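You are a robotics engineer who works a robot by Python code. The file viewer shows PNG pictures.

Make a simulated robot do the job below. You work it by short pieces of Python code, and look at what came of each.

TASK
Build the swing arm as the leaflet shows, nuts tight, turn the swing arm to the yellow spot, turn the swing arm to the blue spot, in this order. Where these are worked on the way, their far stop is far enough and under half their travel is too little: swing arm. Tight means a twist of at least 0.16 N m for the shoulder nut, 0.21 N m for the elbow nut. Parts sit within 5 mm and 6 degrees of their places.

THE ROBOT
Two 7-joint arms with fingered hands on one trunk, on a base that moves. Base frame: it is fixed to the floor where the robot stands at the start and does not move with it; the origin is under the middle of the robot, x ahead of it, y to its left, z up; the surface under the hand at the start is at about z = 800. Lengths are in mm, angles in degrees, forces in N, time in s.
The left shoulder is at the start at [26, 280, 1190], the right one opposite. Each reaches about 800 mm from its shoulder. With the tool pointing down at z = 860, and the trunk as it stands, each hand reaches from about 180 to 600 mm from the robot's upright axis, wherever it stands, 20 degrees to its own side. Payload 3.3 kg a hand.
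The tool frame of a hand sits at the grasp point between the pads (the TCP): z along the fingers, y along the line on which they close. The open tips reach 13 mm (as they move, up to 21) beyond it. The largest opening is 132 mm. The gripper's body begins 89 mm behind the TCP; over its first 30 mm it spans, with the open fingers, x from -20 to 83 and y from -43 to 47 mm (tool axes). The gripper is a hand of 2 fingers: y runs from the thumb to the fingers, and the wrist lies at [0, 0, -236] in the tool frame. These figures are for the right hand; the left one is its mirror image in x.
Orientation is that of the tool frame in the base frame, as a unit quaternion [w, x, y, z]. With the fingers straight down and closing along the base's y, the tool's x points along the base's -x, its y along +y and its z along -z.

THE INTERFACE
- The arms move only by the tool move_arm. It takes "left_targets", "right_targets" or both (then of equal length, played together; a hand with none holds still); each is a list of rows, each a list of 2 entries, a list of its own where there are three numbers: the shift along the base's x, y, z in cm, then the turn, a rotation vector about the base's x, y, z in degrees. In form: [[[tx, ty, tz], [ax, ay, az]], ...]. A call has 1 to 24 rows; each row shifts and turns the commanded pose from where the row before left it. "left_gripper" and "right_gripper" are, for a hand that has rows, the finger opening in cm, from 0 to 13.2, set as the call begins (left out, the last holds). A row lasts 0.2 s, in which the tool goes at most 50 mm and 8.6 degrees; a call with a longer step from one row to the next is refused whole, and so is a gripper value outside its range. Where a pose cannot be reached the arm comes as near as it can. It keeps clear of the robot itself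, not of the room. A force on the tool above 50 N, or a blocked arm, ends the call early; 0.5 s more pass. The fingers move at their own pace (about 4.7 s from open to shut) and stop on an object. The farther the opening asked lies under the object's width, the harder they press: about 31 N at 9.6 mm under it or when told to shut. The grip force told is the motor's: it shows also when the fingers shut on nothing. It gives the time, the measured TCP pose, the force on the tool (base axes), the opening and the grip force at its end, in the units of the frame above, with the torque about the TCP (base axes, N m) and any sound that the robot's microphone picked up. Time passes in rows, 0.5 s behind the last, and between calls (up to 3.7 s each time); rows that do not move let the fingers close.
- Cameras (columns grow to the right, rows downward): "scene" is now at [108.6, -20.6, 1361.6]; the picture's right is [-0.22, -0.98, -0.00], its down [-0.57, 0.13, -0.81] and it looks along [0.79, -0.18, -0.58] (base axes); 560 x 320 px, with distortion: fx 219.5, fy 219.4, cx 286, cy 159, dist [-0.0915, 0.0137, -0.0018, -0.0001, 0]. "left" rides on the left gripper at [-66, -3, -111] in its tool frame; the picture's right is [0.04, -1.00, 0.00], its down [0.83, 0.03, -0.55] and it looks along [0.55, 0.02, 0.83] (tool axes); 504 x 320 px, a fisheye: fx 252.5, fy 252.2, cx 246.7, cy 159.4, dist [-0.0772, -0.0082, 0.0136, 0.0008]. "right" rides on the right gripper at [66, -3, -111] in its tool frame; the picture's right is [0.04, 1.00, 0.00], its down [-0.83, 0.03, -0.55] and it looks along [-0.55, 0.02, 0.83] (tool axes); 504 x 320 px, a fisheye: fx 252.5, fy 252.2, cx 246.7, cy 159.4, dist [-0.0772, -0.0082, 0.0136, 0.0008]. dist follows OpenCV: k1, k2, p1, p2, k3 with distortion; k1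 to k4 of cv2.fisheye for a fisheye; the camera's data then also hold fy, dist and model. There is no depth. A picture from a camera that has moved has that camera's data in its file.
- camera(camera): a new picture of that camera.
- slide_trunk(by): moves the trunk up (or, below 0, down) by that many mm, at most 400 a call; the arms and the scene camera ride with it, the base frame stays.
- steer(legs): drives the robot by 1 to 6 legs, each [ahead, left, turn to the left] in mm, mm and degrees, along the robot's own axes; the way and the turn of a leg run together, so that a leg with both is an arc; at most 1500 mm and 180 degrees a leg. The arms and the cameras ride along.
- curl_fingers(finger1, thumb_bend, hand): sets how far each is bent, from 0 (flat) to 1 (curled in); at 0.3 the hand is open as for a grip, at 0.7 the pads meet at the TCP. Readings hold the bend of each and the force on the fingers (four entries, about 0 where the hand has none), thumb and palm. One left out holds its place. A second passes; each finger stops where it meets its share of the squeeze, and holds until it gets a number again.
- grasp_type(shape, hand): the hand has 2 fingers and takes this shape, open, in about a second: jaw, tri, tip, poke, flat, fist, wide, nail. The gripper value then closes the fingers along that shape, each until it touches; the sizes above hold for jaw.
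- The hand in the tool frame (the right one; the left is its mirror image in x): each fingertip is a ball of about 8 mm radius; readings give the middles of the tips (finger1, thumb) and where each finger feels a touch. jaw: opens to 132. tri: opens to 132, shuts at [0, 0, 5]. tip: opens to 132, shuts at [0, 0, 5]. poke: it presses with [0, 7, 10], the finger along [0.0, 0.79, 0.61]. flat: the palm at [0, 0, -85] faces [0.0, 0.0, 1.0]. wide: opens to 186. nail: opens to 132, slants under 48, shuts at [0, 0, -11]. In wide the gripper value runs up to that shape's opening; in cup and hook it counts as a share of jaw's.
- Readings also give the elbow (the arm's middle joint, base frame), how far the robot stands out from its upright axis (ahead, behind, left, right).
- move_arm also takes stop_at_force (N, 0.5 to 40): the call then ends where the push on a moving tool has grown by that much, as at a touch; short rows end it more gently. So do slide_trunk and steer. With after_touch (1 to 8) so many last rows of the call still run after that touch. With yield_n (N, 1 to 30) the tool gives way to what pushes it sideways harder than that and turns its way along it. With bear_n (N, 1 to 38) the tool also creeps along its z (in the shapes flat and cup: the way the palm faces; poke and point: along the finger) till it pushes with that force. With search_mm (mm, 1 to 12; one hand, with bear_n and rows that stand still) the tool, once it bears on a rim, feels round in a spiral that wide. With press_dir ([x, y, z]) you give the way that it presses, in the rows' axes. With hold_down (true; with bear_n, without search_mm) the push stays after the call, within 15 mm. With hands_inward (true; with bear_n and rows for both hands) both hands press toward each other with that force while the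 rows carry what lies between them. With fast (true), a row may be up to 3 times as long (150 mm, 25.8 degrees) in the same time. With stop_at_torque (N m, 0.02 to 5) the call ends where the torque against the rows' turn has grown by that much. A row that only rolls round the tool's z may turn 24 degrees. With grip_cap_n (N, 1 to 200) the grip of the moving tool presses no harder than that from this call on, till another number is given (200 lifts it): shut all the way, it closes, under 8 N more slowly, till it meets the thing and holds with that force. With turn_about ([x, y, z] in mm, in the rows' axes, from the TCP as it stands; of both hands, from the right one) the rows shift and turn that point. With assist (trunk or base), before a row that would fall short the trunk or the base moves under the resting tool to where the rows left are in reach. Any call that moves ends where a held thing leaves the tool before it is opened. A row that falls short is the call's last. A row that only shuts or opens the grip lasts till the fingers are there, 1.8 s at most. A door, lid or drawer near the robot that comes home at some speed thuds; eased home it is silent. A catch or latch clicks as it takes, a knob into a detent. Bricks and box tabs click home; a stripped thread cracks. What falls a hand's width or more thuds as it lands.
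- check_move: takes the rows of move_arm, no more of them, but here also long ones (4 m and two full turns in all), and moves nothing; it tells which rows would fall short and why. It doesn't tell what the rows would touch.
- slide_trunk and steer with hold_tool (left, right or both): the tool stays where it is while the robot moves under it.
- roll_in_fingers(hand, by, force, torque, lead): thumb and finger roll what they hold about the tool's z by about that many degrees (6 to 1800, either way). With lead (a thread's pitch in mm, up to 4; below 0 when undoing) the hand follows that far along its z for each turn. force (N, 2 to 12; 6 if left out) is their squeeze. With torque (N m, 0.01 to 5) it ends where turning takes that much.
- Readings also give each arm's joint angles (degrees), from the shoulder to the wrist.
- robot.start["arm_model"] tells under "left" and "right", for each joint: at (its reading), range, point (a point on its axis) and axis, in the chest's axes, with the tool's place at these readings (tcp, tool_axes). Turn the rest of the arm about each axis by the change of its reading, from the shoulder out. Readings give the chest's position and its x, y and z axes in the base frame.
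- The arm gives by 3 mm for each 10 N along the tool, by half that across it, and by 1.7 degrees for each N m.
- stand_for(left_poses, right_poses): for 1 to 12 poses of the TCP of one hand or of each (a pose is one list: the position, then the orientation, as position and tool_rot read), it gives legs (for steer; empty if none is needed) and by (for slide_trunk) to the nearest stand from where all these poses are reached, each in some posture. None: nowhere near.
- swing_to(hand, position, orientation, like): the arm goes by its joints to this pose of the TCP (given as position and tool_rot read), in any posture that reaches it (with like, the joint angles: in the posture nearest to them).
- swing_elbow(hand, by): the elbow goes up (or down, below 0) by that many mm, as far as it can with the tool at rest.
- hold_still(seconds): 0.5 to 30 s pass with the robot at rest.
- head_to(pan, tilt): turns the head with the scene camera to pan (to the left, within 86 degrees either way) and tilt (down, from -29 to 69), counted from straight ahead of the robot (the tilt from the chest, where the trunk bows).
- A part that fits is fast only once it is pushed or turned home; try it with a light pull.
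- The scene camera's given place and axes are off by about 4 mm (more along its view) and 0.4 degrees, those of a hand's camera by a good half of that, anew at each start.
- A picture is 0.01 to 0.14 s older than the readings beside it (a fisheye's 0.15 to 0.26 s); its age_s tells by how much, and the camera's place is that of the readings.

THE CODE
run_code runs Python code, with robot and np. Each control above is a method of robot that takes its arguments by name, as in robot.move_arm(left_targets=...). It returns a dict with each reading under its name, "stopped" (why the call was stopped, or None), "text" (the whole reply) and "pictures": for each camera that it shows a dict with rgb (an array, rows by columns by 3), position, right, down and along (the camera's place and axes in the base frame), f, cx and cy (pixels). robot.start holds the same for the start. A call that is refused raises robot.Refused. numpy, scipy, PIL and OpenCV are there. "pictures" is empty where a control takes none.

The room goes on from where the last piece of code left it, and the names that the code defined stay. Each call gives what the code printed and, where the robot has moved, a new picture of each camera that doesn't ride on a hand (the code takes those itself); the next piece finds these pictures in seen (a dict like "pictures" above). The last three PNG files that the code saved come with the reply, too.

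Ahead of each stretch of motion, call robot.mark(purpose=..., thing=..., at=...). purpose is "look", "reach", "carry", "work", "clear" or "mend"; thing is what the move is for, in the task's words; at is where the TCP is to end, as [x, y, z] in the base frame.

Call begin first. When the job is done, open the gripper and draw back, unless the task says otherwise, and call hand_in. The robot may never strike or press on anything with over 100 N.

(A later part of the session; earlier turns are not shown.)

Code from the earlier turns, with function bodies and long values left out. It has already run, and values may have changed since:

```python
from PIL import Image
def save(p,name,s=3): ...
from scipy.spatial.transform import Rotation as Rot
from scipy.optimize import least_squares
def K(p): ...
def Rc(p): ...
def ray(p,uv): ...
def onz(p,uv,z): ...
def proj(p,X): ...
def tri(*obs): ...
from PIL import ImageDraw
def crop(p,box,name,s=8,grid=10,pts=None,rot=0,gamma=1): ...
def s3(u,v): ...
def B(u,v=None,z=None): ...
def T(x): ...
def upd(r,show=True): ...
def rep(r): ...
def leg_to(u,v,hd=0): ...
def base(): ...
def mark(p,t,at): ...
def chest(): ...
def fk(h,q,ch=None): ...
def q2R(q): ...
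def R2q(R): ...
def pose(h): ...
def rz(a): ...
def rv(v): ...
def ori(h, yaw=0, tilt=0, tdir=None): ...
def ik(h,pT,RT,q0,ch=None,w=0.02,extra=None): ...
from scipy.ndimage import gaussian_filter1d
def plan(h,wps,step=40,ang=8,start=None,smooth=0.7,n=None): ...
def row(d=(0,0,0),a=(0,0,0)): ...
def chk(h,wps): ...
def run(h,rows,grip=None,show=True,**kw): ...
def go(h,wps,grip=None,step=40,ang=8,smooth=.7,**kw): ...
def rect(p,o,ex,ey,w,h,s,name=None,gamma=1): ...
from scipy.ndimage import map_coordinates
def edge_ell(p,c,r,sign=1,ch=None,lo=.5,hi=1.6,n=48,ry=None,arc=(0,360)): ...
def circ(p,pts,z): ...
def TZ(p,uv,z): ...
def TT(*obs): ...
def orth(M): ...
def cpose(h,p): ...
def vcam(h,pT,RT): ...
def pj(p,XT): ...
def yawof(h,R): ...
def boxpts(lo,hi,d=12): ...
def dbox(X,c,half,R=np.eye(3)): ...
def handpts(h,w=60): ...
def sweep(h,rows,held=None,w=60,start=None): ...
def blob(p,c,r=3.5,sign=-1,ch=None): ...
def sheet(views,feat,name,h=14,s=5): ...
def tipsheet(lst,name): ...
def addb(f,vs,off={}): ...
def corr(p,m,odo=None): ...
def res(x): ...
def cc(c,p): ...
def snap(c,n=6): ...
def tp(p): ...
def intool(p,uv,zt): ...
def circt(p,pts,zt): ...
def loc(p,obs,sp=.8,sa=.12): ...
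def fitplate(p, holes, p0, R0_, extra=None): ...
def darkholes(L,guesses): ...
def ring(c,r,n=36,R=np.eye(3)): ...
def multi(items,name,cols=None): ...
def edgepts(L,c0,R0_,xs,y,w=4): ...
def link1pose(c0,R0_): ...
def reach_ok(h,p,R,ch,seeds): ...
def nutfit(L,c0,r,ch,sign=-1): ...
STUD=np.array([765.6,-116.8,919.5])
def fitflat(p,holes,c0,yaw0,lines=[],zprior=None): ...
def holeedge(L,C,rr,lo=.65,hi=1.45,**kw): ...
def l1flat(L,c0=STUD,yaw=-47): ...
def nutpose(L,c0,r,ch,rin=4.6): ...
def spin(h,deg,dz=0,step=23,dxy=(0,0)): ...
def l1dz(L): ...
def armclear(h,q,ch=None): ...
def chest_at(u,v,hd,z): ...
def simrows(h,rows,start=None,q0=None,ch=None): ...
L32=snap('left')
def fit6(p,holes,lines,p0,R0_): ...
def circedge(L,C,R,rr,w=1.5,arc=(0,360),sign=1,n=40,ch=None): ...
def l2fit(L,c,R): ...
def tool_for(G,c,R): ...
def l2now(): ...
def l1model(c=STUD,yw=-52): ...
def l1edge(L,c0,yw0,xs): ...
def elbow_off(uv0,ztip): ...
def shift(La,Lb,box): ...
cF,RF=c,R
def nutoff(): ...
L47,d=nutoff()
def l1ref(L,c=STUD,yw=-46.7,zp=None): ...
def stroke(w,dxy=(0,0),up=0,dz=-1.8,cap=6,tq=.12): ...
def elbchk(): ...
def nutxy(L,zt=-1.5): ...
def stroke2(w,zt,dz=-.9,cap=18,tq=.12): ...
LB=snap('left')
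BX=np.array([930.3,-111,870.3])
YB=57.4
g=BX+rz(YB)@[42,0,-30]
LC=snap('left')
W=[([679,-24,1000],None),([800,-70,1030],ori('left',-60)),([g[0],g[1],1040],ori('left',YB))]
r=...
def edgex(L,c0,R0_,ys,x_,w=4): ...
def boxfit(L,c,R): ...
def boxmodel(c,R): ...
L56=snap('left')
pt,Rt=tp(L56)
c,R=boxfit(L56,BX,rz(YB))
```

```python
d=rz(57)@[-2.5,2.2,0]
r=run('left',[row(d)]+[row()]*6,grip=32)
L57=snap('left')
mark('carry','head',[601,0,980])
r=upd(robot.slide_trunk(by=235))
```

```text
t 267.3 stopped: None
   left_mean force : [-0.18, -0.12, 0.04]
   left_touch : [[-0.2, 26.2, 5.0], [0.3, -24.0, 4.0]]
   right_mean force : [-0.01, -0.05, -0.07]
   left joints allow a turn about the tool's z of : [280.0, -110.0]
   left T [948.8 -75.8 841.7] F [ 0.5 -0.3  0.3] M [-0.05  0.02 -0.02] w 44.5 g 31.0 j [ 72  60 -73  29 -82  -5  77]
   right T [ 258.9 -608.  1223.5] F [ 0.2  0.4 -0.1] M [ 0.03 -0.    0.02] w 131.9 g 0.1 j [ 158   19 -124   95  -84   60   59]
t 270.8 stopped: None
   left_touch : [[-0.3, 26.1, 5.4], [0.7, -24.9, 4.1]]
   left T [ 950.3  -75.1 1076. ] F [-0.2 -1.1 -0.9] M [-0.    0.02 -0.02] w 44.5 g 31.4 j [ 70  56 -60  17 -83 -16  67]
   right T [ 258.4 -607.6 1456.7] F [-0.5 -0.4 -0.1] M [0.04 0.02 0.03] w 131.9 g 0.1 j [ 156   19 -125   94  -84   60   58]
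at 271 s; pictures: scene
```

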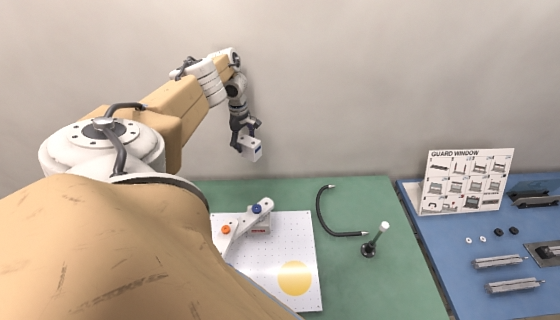

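```python
pt,Rt=tp(L57);c0=pt+rz(57)@[-42,0,29];R0_=rz(57)
def boxpts_(L,c,R,w):
    return [circedge(L,c+R@[x_,0,0],R,rr,w) for x_,rr in((0,6.8),(50,6.3))],[edgepts(L,c,R,list(np.linspace(-10,22,10))+list(np.linspace(42,60,6)),y_,w) for y_ in(-24,24)]+[edgex(L,c,R,np.linspace(-17,17,10),68,w)]
c0,R0_=boxfit(L57,c0,R0_);hs_,ls_=boxpts_(L57,c0,R0_,1.5)
zz=least_squares(lambda z:np.linalg.norm((circ(L57,hs_[0],z[0])-circ(L57,hs_[1],z[0]))[:2])-50,[871.]).x[0]
C1,C2=circ(L57,hs_[0],zz),circ(L57,hs_[1],zz);yb=np.degrees(np.arctan2(*(C2-C1)[[1,0]]));cb=np.array([*C1[:2],zz])
LV=[np.array([(rz(-yb)@(TZ(L57,q,zz)-cb))[k] for q in pts]) for k,pts in zip((1,1,0),ls_)];print(zz,C1,C2,yb,pt,[v.round(1) for v in LV])
BM=([((0,0),C1[2]),((50,0),C2[2])],[(k,np.median(v)) for k,v in zip((1,1,0),LV)])
def boxfit2(L,c,R):
    for w in(3,1.3):
        hs_,ls_=boxpts_(L,c,R,w);c,R,e=fit6(L,[(*m,p_) for m,p_ in zip(BM[0],hs_)],[(*m,p_) for m,p_ in zip(BM[1],ls_)],c,R)
    print('head',c,Rot.from_matrix(R).as_euler('ZYX',degrees=True),round(e,2));return c,R
c,R=boxfit2(L57,cb,rz(yb));G3=(Rt.T@(c-pt),Rt.T@R);print(G3[0])
L58=snap('left');pt,Rt=tp(L58);c,R=boxfit2(L58,pt+Rt@G3[0],Rt@G3[1]);G3=(Rt.T@(c-pt),Rt.T@R);print(G3[0],Rt[:,2].round(3).tolist())
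Y2=-16.9;ELB=np.array([677.3,-22,939.3]);QU=ELB+rz(Y2)@[-120,0,0];print(QU)
held=G3[0]+boxpts((-18,-24,-70),(68,24,0))@G3[1].T
im=Image.fromarray(L58['rgb']).resize((1512,960));d=ImageDraw.Draw(im)
for i,(pp,yw) in enumerate([((640,-95,1010),-12),((630,-110,1010),-17),((660,-110,1015),-5),((680,-100,1015),5)]):
    uv=pj(vcam('left',pp,ori('left',yw)),[QU,ELB+rz(Y2)@[-75,-14,0],ELB+rz(Y2)@[-75,14,0],ELB])*3
    d.line([tuple(q) for q in uv],fill='red',width=2); d.text(tuple(uv[1]),str(i),fill='yellow',font_size=24)
uv=pj(vcam('left',*tool_for(G3,QU+[0,0,86],rz(Y2))),[QU+rz(Y2)@[-23,0,0],ELB+[0,0,18],ELB+rz(Y2)@[54,0,0],STUD+[0,0,18]])*3;d.line([tuple(q) for q in uv],fill='blue',width=2)
im.save('a.png')
W=[([780,-90,1050],ori('left',20)),([650,-30,1015],ori('left',-12)),tool_for(G3,QU+[0,0,86],rz(Y2))]
rows=plan('left',W,35,7);sweep('left',rows,held);simrows('left',rows);print(W[-1][0],robot.check_move(left_targets=rows+[row((0,0,-25))])['text'])
```

```text
head [ 928.07 -112.47  874.  ] [57.11  1.17  1.39] 0.16
871.9265352959519 [ 928.52 -111.91    6.8 ] [955.66 -69.91   6.47] 57.136140589678895 [950.04 -76.02 841.44] [array([-24.6, -24.6, -24.5, -24.6, -24.7, -24.6, -24.5, -24.6, -24.5, -24.7, -24.7, -24.6, -24.7, -24.6, -24.6, -23.9]), array([24.7, 24.7, 24.7, 24.9, 24.8, 24.8, 24.7, 24.7, 24.9, 24.8, 25. , 24.5, 24.7, 24.7, 25. , 24.7]), array([67.3, 68. , 67.6, 67.7, 67.8, 68. , 68. , 68.1, 68.3, 68.4])]
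head [ 928.53 -111.96  872.09] [57.14  0.12  0.73] 0.08
[-41.89   0.92 -30.62]
head [ 928.89 -113.24 1106.06] [57.36 -0.43  1.18] 0.08
[-42.2    1.01 -30.11] [-0.006, 0.002, -1.0]
[562.48  12.88 939.3 ]
12 rows {('held', 'link1'): (20, 11), ('held', 'link2'): (5, 11), ('hand', 'link1'): (55, 10), ('hand', 'link2'): (32, 11), ('held', 'estud'): (9, 10), ('hand', 'estud'): (43, 10), ('held', 'ped'): (92, 8), ('hand', 'leaflet'): (99, 9), ('held', 'leaflet'): (108, 11)}
q end [ 19.  92. -91. 134. -24. -39.  51.] max err 0.0 arm clear 222
[602.85   1.51 994.81] every row is in reach
left fingertips at the last pose, as now bent (base frame): [[568.0, -174.0, 966.0], [599.0, -123.0, 966.0]]
at 271 s; pictures: scene, a.png
```

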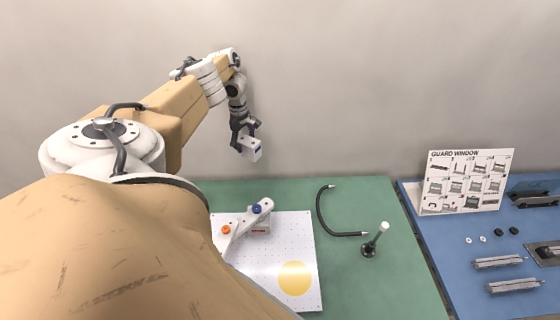

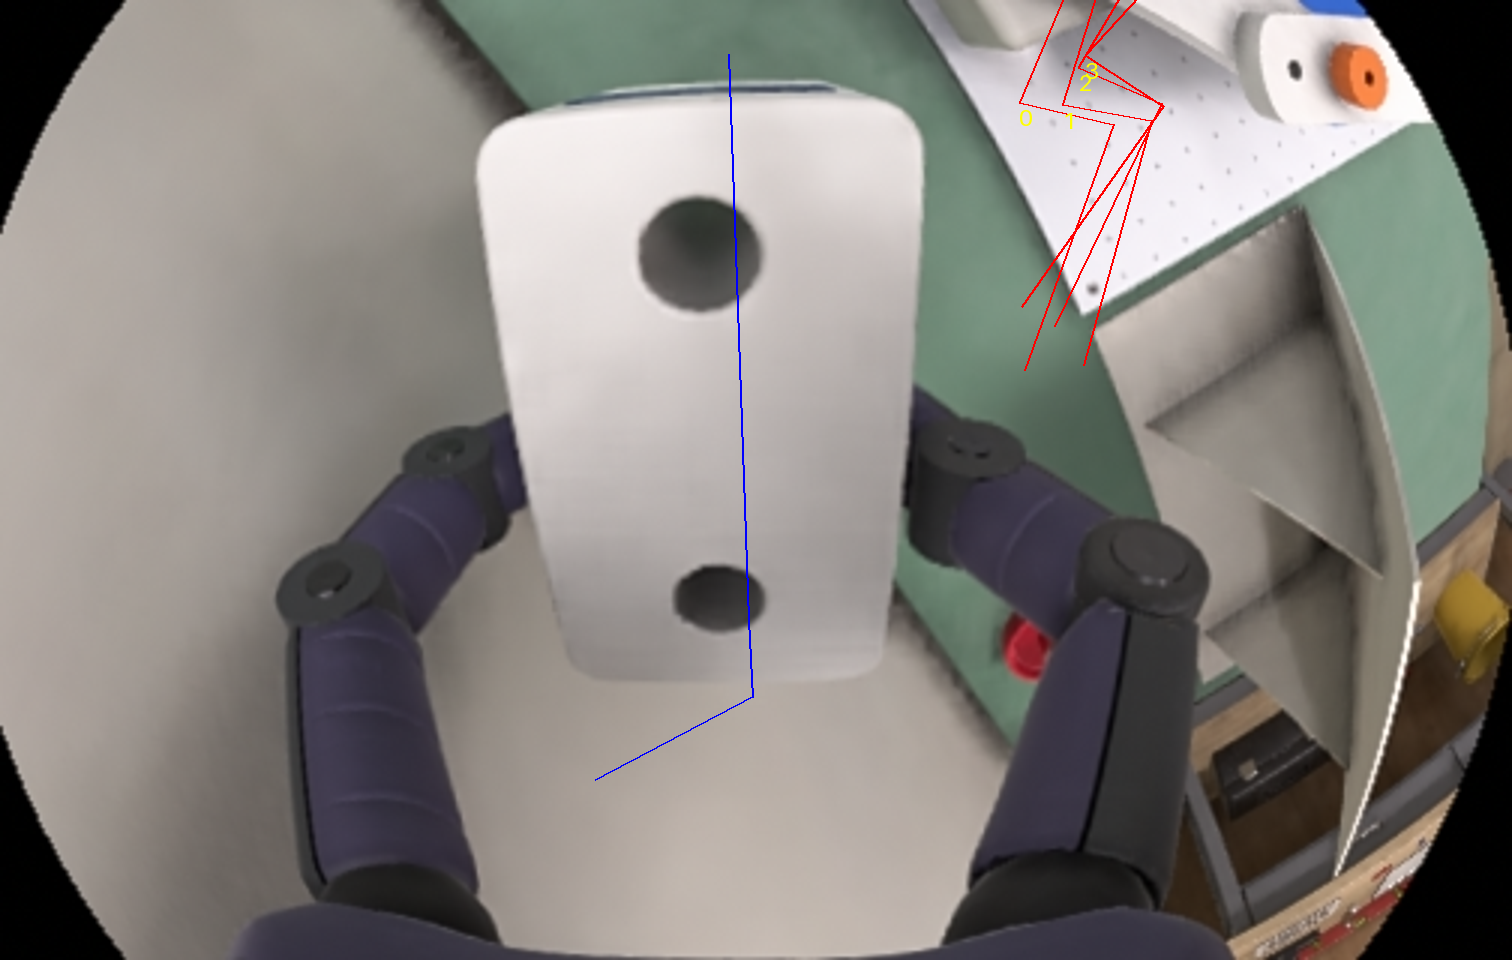

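```python
p57,R57=tp(L57);c57,Rb57=boxfit2(L57,cb,rz(yb));dlt=(R57.T@Rb57).T@G3[1];print(Rot.from_matrix(dlt).as_rotvec(degrees=True))
ROLLB=(R57.T@Rb57).T@(R57.T@rz(yb))
dv=Rot.from_matrix(dlt).as_rotvec(degrees=True);G3=(G3[0],R57.T@rz(yb)@rv([0,dv[1],dv[2]]))
W=[([790,-60,1055],ori('left',20)),([670,-20,1022],ori('left',-12)),tool_for(G3,QU+rz(Y2)@[24,0,91],rz(Y2))]
rows=plan('left',W,35,7,start=(pt,Rt));sweep('left',rows,held)
r=run('left',rows+[row()]*2)
```

```text
head [ 928.53 -111.96  872.09] [57.14  0.12  0.73] 0.08
[ 0.41 -0.58  0.1 ]
12 rows {('held', 'link1'): (20, 11), ('held', 'link2'): (10, 11), ('hand', 'leaflet'): (81, 8), ('hand', 'link1'): (51, 11), ('held', 'estud'): (11, 11), ('hand', 'link2'): (37, 11), ('hand', 'estud'): (44, 10), ('held', 'ped'): (95, 9), ('held', 'leaflet'): (103, 11)}
t 274.8 stopped: None
   left_mean force : [-0.03, 0.04, -0.59]
   left_touch : [[0.3, 26.5, 4.7], [0.3, -24.3, 3.9]]
   right_mean force : [-0.09, -0.27, 0.05]
   left joints allow a turn about the tool's z of : [220.0, -110.0]
   left T [ 626.9   -5.3 1001.1] F [ 0.4  0.4 -0.2] M [-0.    0.02  0.  ] w 44.5 g 31.4 j [  40   93 -103  132  -35  -34   56]
   right T [ 258.  -607.8 1456.9] F [-0.1  0.1  0. ] M [ 0.02  0.01 -0.01] w 131.9 g 0.0 j [ 156   18 -125   94  -84   60   58]
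at 275 s; pictures: scene
```

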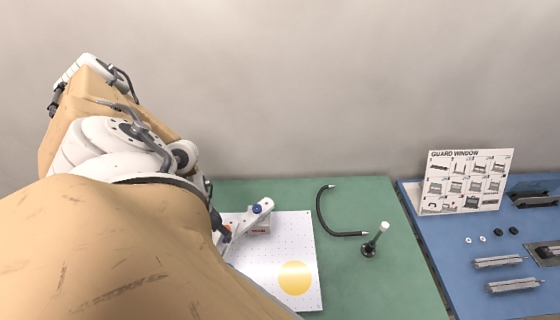

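```python
def outline(L,c,R,cx,angs,r0,r1,sign=0):
    g=L['rgb'].astype(float);out=[]
    for t in np.radians(angs):
        s=np.linspace(r0,r1,120);uv=pj(L,[c+R@[cx+k*np.cos(t),k*np.sin(t),0] for k in s])
        d=sum(np.gradient(gaussian_filter1d(map_coordinates(g[...,i],[uv[:,1],uv[:,0]],order=1,mode='nearest'),3))**2 for i in range(3));k=s[np.argmax(d)];out.append([cx+k*np.cos(t),k*np.sin(t)])
    return np.array(out)
c47,R47=l2fit(L47,cF,RF);on=outline(L47,c47,R47,-115,np.linspace(110,250,21),20,36)
p32,R32=tp(L32);c32,R32_=l2fit(L32,np.array([909.9,101.37,971.3]),rz(-92.3)@rv([0,-1.2,0]));of=outline(L32,c32,R32_,25,np.linspace(-70,70,21),20,36)
print(on.T.round(1),of.T.round(1))
def l2model(c,yw): return np.array([c+rz(yw)@[x_,y_,0] for x_,y_ in np.vstack([on,of,[[x_,y_] for x_ in np.arange(-120,30,10) for y_ in(-25,25)],ring([-120,0,0],6.8,16)[:,:2],ring([32,0,0],4.3,12)[:,:2]])])
L59=snap('left');pt,Rt=tp(L59);c,R=boxfit2(L59,pt+Rt@G3[0],Rt@G3[1])
mp=pj(L59,np.vstack([l2model(ELB,Y2),l1model(STUD,-46.9)]))
crop(L59,(0,0,504,320),'a.png',3,20,pts=mp);multi([(L59,(185,0,300,60),12,5,mp),(L59,(170,215,285,280),12,5,mp)],'b.png',1)
```

```text
forearm [675.5  -21.35 940.56] [-16.64  -2.84  -1.34] 0.18
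forearm [909.9  101.37 971.31] [-92.32  -1.2    0.6 ] 0.1
[[-124.1 -127.8 -132.1 -135.9 -139.3 -141.6 -143.3 -144.3 -145.5 -145.5 -145.6 -145.7 -144.7 -143.7 -142.7 -140.6 -138.7 -135.6 -131.8 -129.8 -124.9]
 [  25.    25.1   25.4   24.    21.8   18.6   15.1   11.3    7.6    3.7    0.    -3.8   -7.4  -11.   -14.8  -17.9  -21.3  -23.7  -24.9  -29.   -27.3]] [[ 35.9  37.6  41.3  44.5  47.1  48.8  50.3  51.2  51.8  52.5  52.7  52.3  51.8  51.1  50.3  48.7  50.7  48.2  41.2  37.7  34.1]
 [-30.  -24.8 -24.2 -22.4 -19.9 -16.6 -13.4 -10.1  -6.7  -3.4   0.    3.4   6.7  10.   13.4  16.6  23.1  26.7  24.   25.   25. ]]
head [ 584.81    4.66 1032.47] [-17.2   -0.07   0.43] 0.08
at 275 s; pictures: a.png, b.png
```

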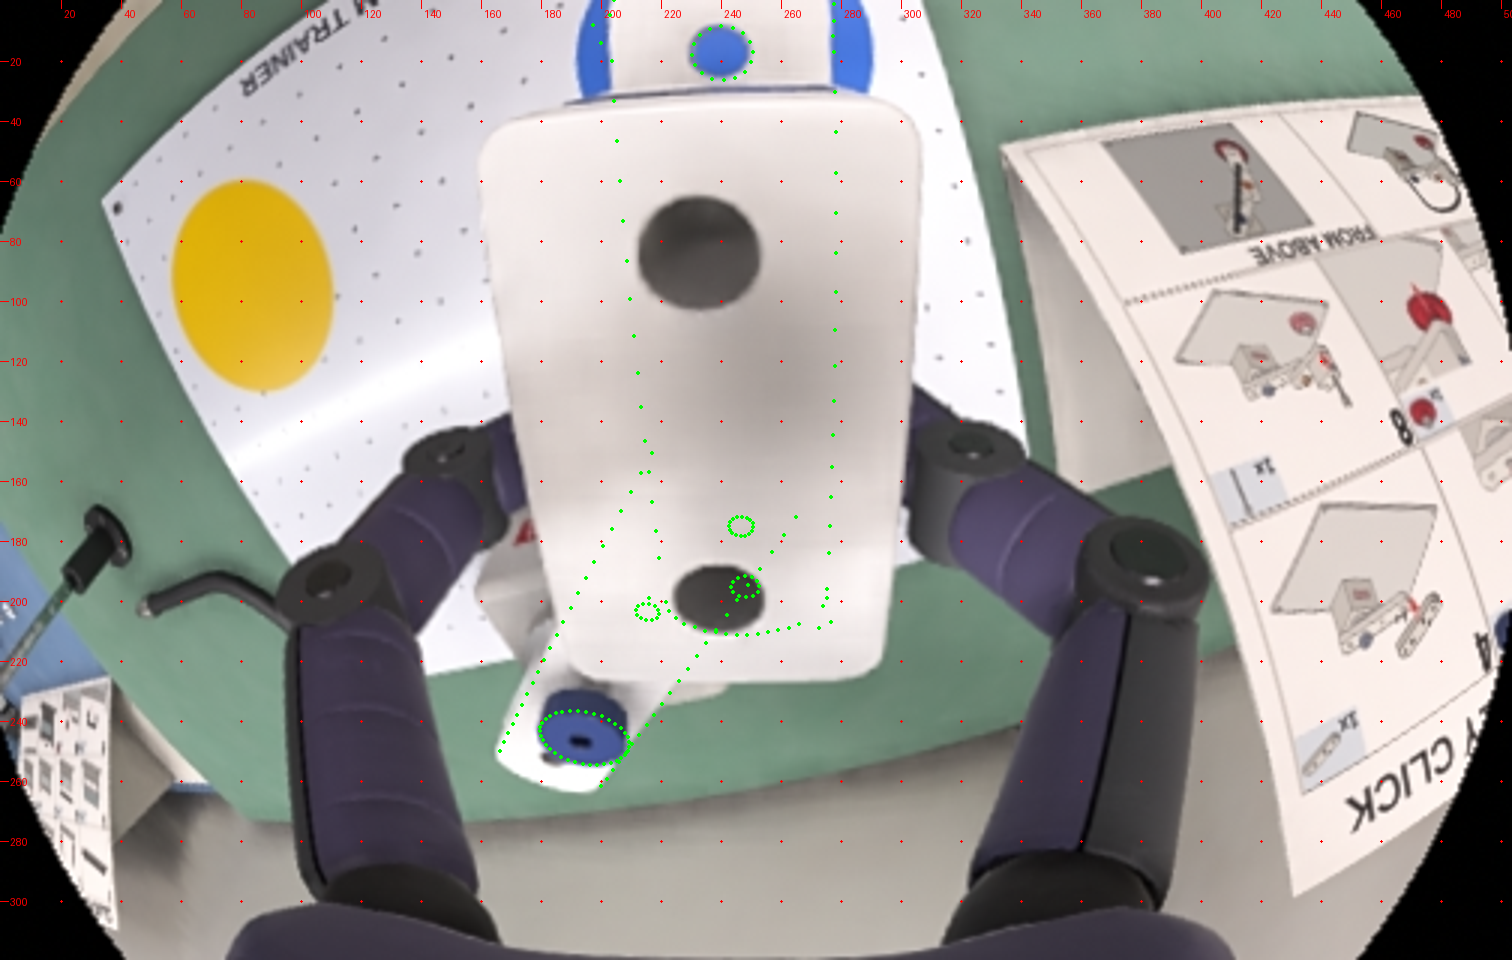

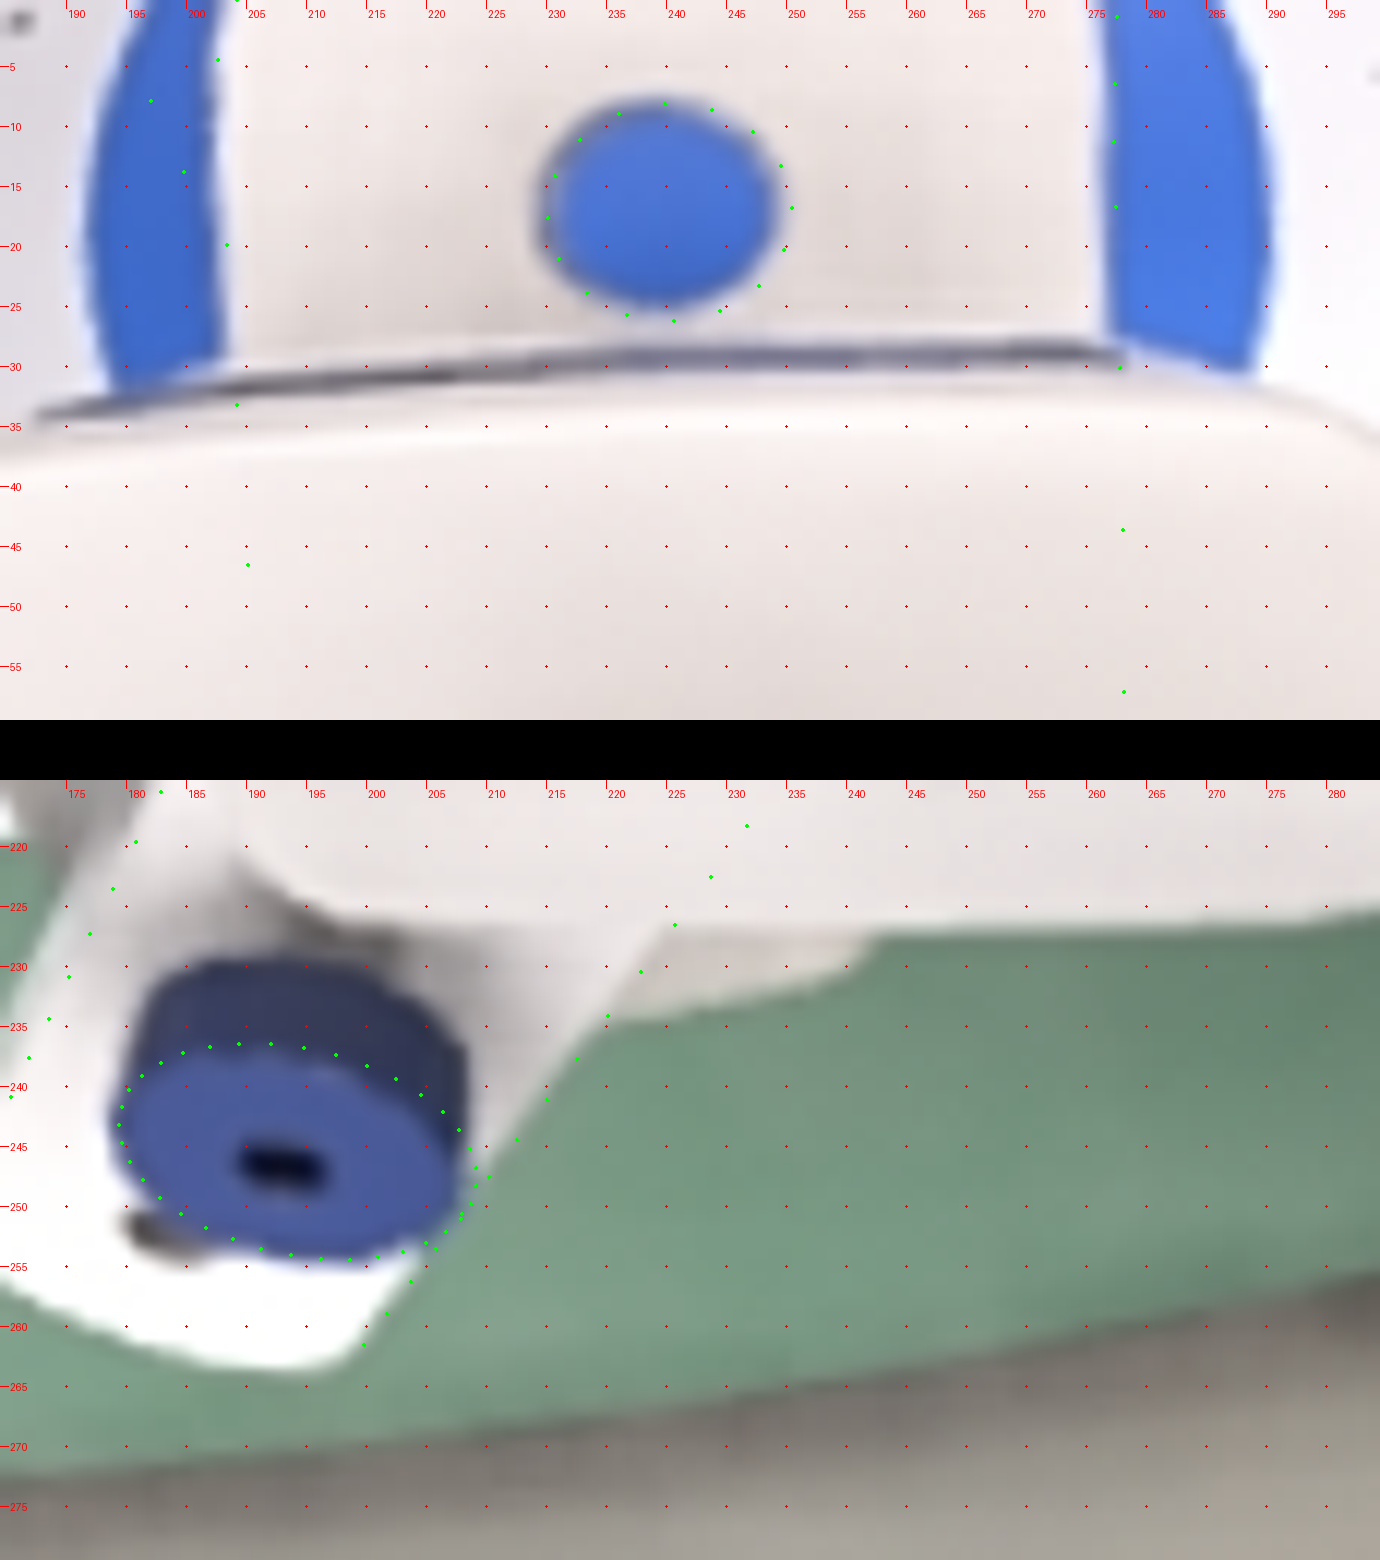

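```python
q=circ(L59,edge_ell(L59,(239.3,16.5),10,ry=9,ch=[1,0,0],lo=.8,hi=1.3)[1],939.3);s=TZ(L59,blob(L59,(193,246.7),5),937.5)
Y2=np.degrees(np.arctan2(s[1]-q[1],s[0]-q[0]))+15.6;QU=np.array([q[0],q[1],939.3]);print(q,s,Y2,np.hypot(*(s-QU)[:2]))
def bluespot(L):
    e=circedge(L,np.array([561,12,811.5]),np.eye(3),58,5,ch=[1,0,0],n=120);e=e[(e[:,1]<26)&((e[:,0]<199)|(e[:,0]>281))];X=np.array([TZ(L,k,811.5) for k in e])[:,:2];return X
G3=(Rt.T@(c-pt),Rt.T@R@ROLLB);print(Rot.from_matrix(Rt@G3[1]).as_euler('ZYX',degrees=True))
r=run('left',plan('left',[tool_for(G3,QU+[0,0,84],rz(Y2))],10,start=(pt,Rt))+[row()]*4,stop_at_force=3)
```

```text
[561.78  12.35   6.71] [ 766.79 -118.97  937.5 ] -17.04126776908499 243.46828831072656
[-17.2   -0.18  -0.3 ]
t 276.8 stopped: None
   left_mean force : [-0.25, -0.03, -0.7]
   left_touch : [[0.0, 28.0, 4.8], [-0.1, -22.8, 3.5]]
   right_mean force : [0.0, 0.17, 0.21]
   left joints allow a turn about the tool's z of : [220.0, -120.0]
   left T [601.9   5.2 991.2] F [ 0.1  0.9 -1. ] M [ 0.01 -0.01 -0.02] w 44.5 g 31.1 j [  36   91 -107  133  -26  -39   52]
   right T [ 257.9 -607.7 1456.9] F [-0.8  0.3 -0.5] M [ 0.01  0.   -0.03] w 131.9 g 0.0 j [ 156   18 -125   94  -84   60   58]
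at 277 s; pictures: scene
```

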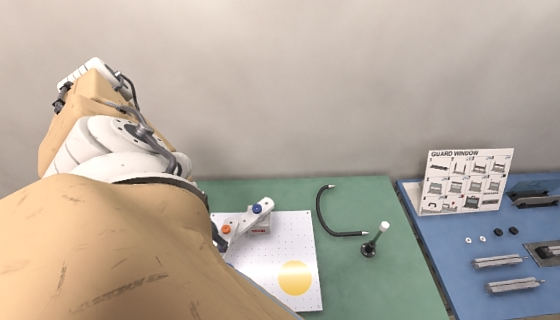

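```python
def headnow():
    L=snap('left');pt,Rt=tp(L);c,R=boxfit2(L,pt+Rt@G3[0],Rt@G3[1]);R=R@ROLLB;hb=c+R@[0,0,-70];print('bottom',hb,'dowel line',c+R@[45,0,-70],Rot.from_matrix(R).as_euler('ZYX',degrees=True))
    yw=Rot.from_matrix(R).as_euler('ZYX',degrees=True)[0];E=np.array([hb[0],hb[1],939.3])+rz(yw)@[120,0,0]
    mp=pj(L,np.vstack([l2model(E,yw),l1model(E+rz(yw-30)@[130,0,-20],yw-30)]))
    multi([(L,(185,0,300,50),12,5,mp),(L,(170,220,285,290),12,5,mp)],'b.png',1);return L,pt,Rt,c,R
L60,pt,Rt,c,R=headnow()
```

```text
head [ 561.4    14.66 1022.07] [-17.22  -0.09   0.44] 0.08
bottom [561.54  14.24 952.07] dowel line [604.52   0.91 952.24] [-17.23  -0.21  -0.29]
at 277 s; pictures: b.png
```

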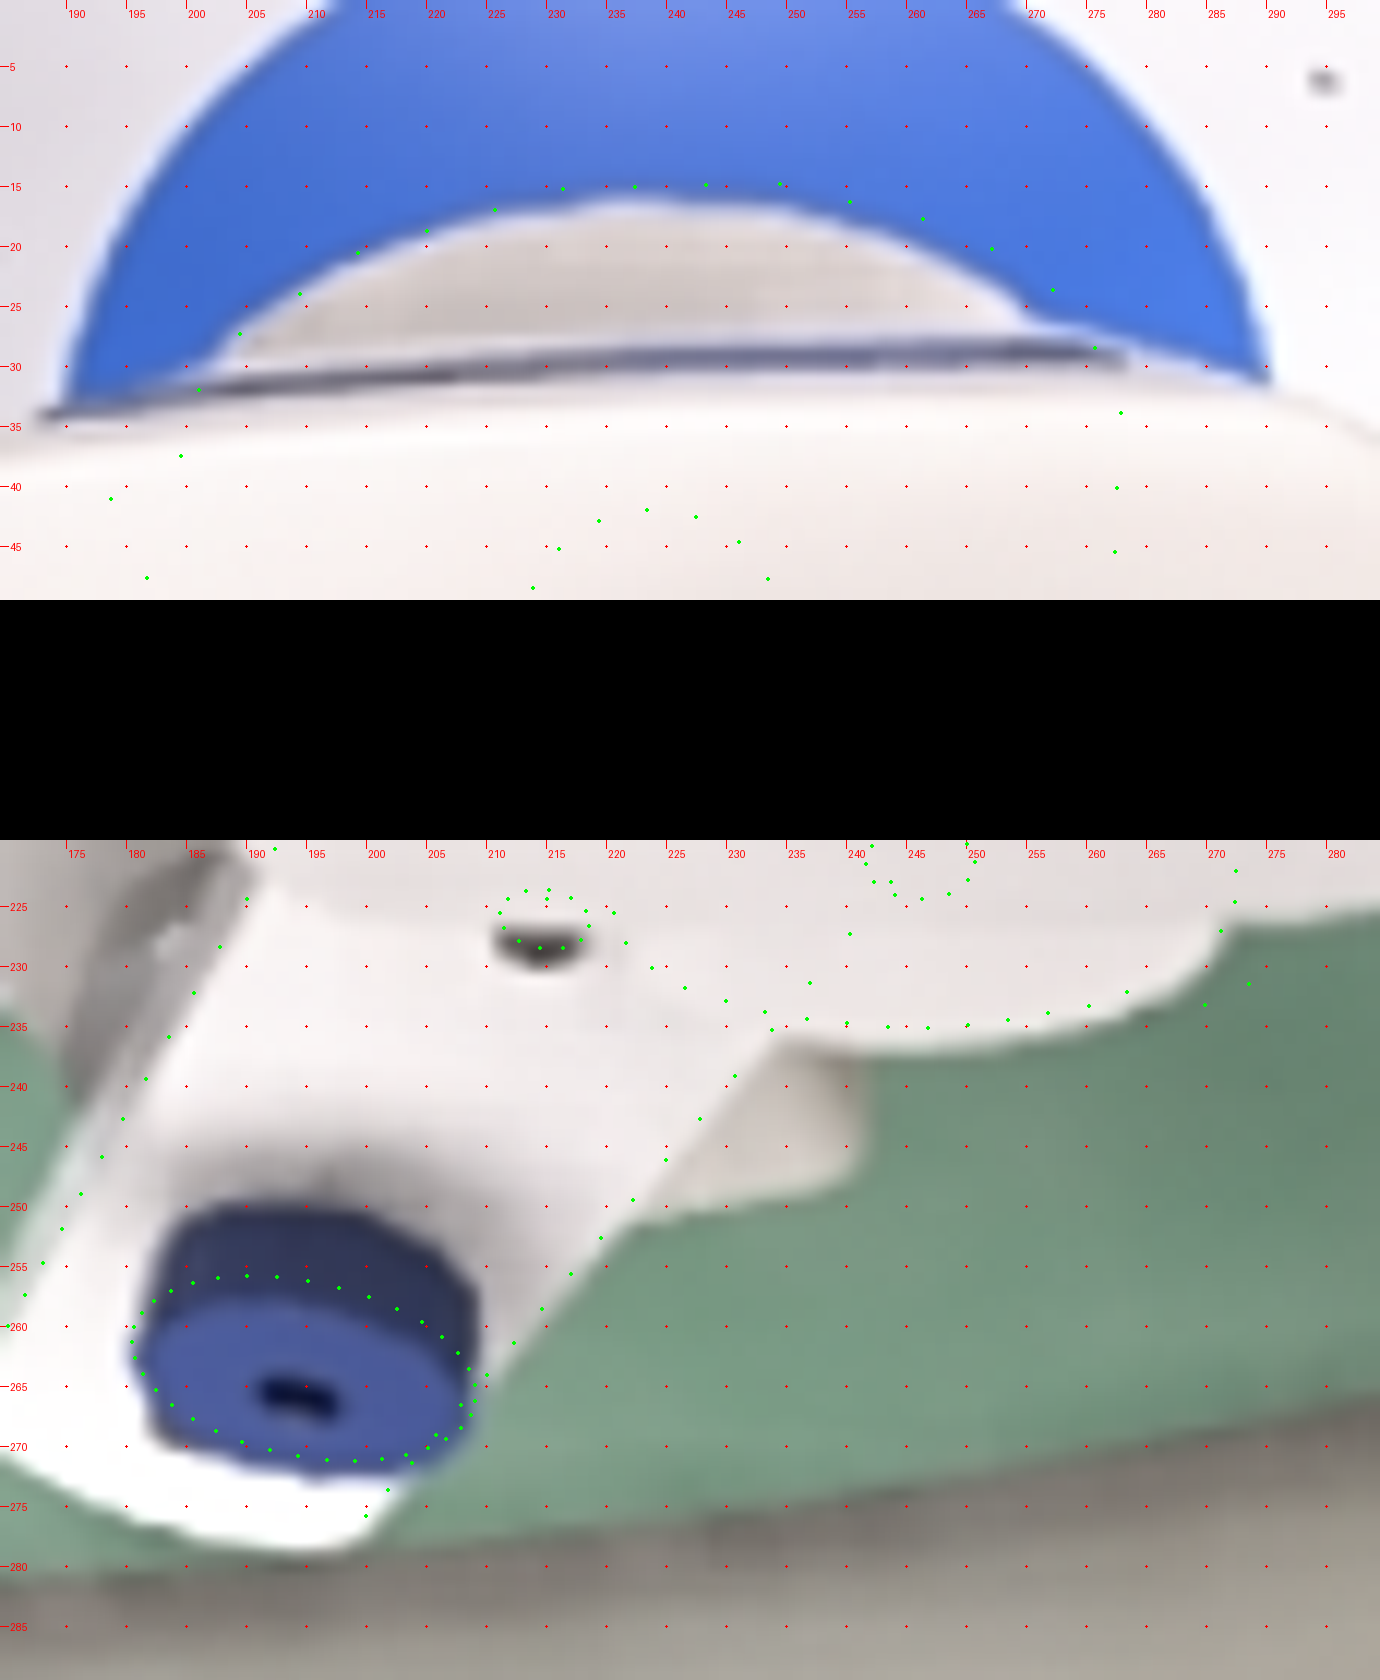

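```python
ce=least_squares(lambda a:np.hypot(on[4:17,0]-a[0],on[4:17,1]-a[1])-a[2],[-105,0,40]).x;print('arc',ce)
def headoff(L,c,R):
    hb=c+R@[0,0,-70];yw=Rot.from_matrix(R).as_euler('ZYX',degrees=True)[0];E=np.array([hb[0],hb[1],940.3])+rz(yw)@[120,0,0]
    e=circedge(L,E+rz(yw)@[ce[0],0,0],rz(yw),ce[2],3,arc=(152,208),sign=-1,ch=[1,0,0],n=40);X=np.array([rz(-yw)@(TZ(L,k,940.3)-E) for k in e])
    s=least_squares(lambda a:np.hypot(X[:,0]-a[0],X[:,1]-a[1])-ce[2],[ce[0],0],loss='cauchy',f_scale=.2);o=s.x-[ce[0],0];print('forearm - head',o,np.median(abs(s.fun)));return o,yw
o,yw=headoff(L60,c,R)
r=run('left',[row(rz(yw)@[o[0]*.9,o[1]*.9,0],(0,0,.15))]+[row()]*4,show=False)
L61,pt,Rt,c,R=headnow();o,yw=headoff(L61,c,R)
```

```text
arc [-107.85    0.97   37.97]
forearm - head [ 0.97 -0.78] 0.07700836888665208
head [ 561.59   15.21 1021.79] [-16.9    0.14   0.89] 0.08
bottom [561.62  15.4  951.79] dowel line [604.68   2.31 951.78] [-16.91   0.02   0.15]
forearm - head [ 0.22 -0.22] 0.07368745453385017
at 278 s; pictures: scene, b.png
```

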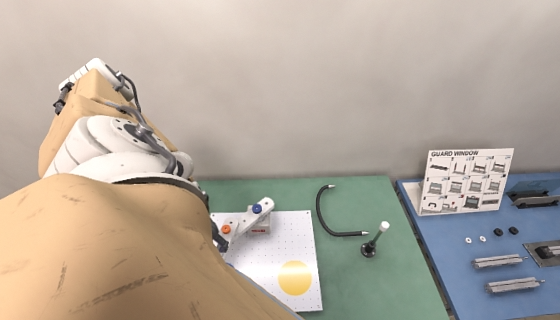

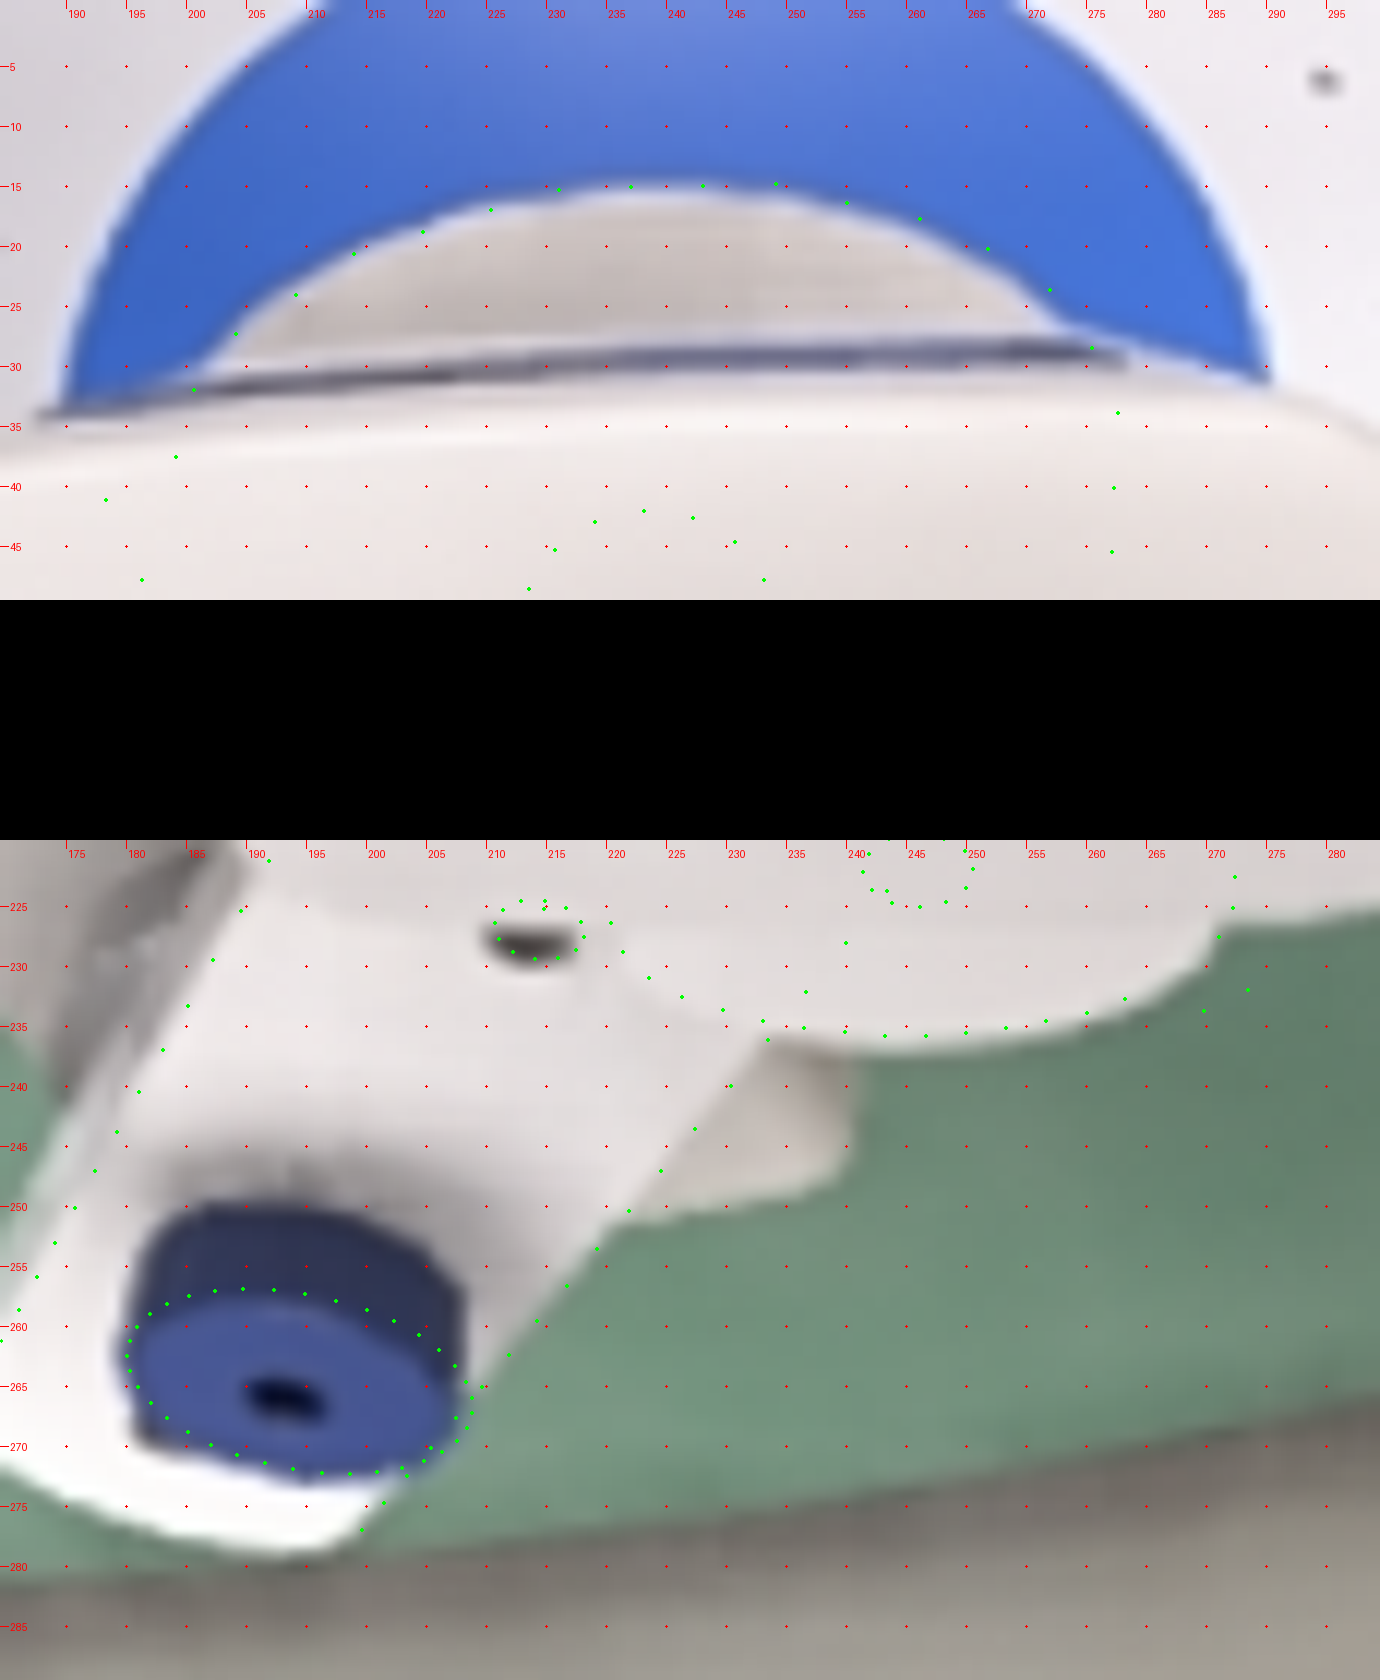

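```python
r=run('left',[row(rz(yw)@[.15,-.4,0],(0,0,-.1))]+[row()]+[row((0,0,-.9))]*14,stop_at_force=3)
L62,pt,Rt,c,R=headnow();o,yw=headoff(L62,c,R)
```

```text
t 281.3 stopped: None
   left_touch : [[0.0, 26.9, 5.1], [0.3, -22.1, 5.0]]
   left joints allow a turn about the tool's z of : [220.0, -120.0]
   left T [602.8   2.  979.8] F [ 0.3 -0.   2.8] M [-0.01  0.02  0.  ] w 44.5 g 31.1 j [  35   88 -107  130  -25  -39   52]
   right T [ 258.7 -609.1 1457.3] F [-0.8  0.1  0.4] M [ 0.04  0.   -0.02] w 131.9 g 0.1 j [ 156   18 -125   94  -84   60   58]
head [ 563.12   13.11 1010.37] [-17.03   1.04   0.73] 0.08
bottom [562.04  13.44 940.38] dowel line [605.06   0.25 939.66] [-17.04   0.93   0.  ]
forearm - head [0.04 0.81] 0.0627049098724548
at 281 s; pictures: scene, b.png
```

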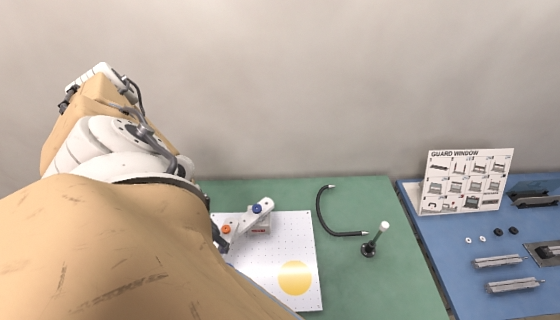

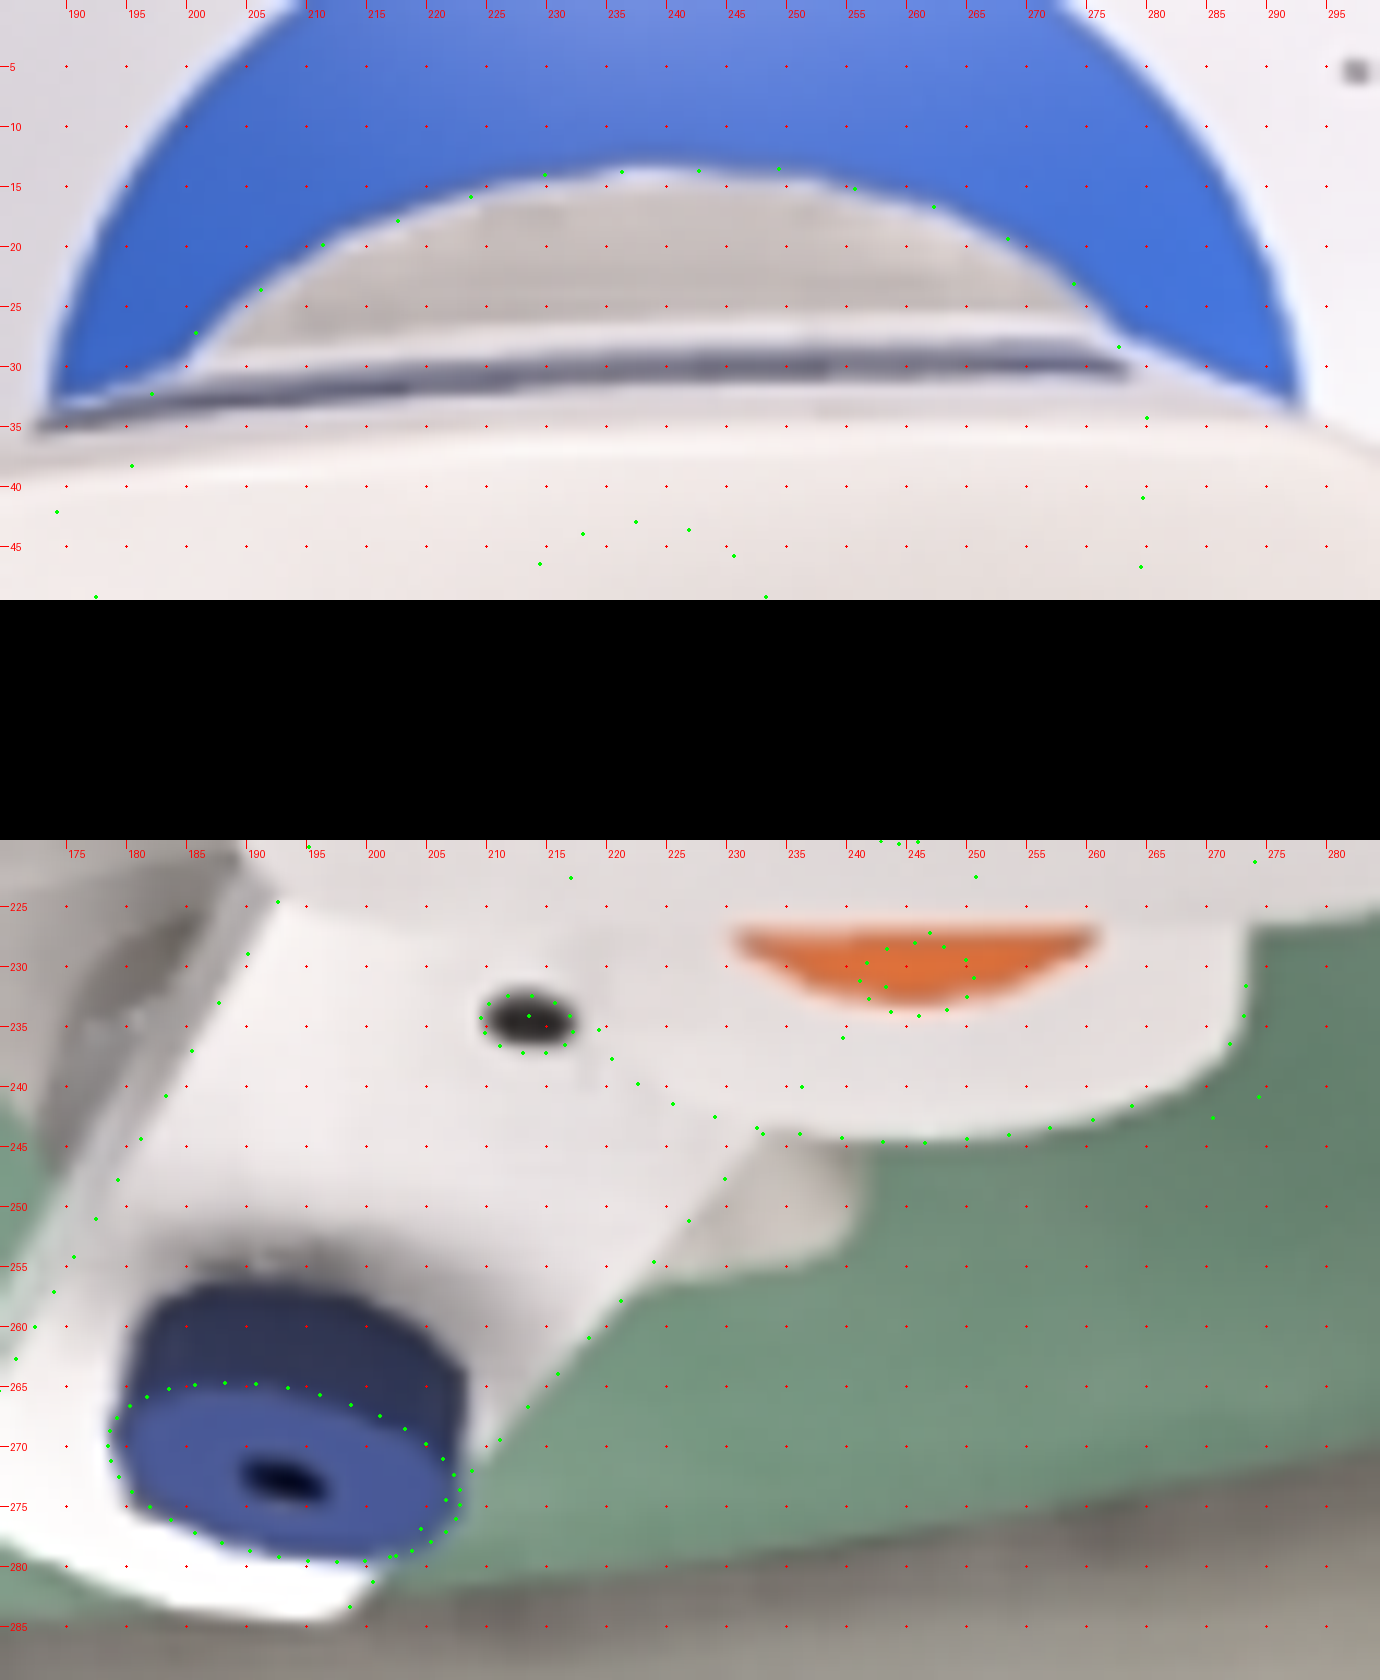

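```python
mark('work','head',[602.8,1,978])
r=run('left',[row((0,0,-.8))]*14,stop_at_force=20);print(r['text'][-350:])
L63,pt,Rt,c,R=headnow()
```

```text
t 284.1 stopped: stopped in row 11 (left hand): the force on the tool changed by as much as was asked; the commanded pose now lies on the row's line, as far along as the tool got
   left_touch : [[-0.1, 26.8, 5.3], [0.2, -23.2, 3.5]]
   left joints allow a turn about the tool's z of : [220.0, -120.0]
   heard : snap
   stopped in row 11 (left hand) : the force on the tool changed by as much as was asked; the commanded pose now lies on the row's line, as far along as the tool got
   left T [603.7   3.1 978.4] F [-0.9 -0.2  5.3] M [-0.03  0.    0.02] w 44.8 g 30.5 j [  35   88 -107  130  -24  -39   52]
   right T [ 258.6 -608.9 1457.4] F [ 0.  -0.2  0.7] M [ 0.    0.   -0.02] w 131.9 g 0.0 j [ 156   18 -125   94  -84   60   58]
.0, 636.0, 419.0]
chest position: [178.1, -254.4, 1462.9]
chest axes: [[0.4038, -0.9148, -0.0016], [0.9148, 0.4038, -0.001], [0.0015, -0.001, 1.0]]
head pan, tilt: [50.1, 44.9]
heard: snap
stopped in row 11 (left hand): the force on the tool changed by as much as was asked; the commanded pose now lies on the row's line, as far along as the tool got
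head [ 560.67   13.07 1009.56] [-16.89  -0.28   0.35] 0.07
bottom [560.99  12.48 939.57] dowel line [604.05  -0.59 939.87] [-16.9   -0.39  -0.38]
at 284 s; pictures: scene, b.png
```

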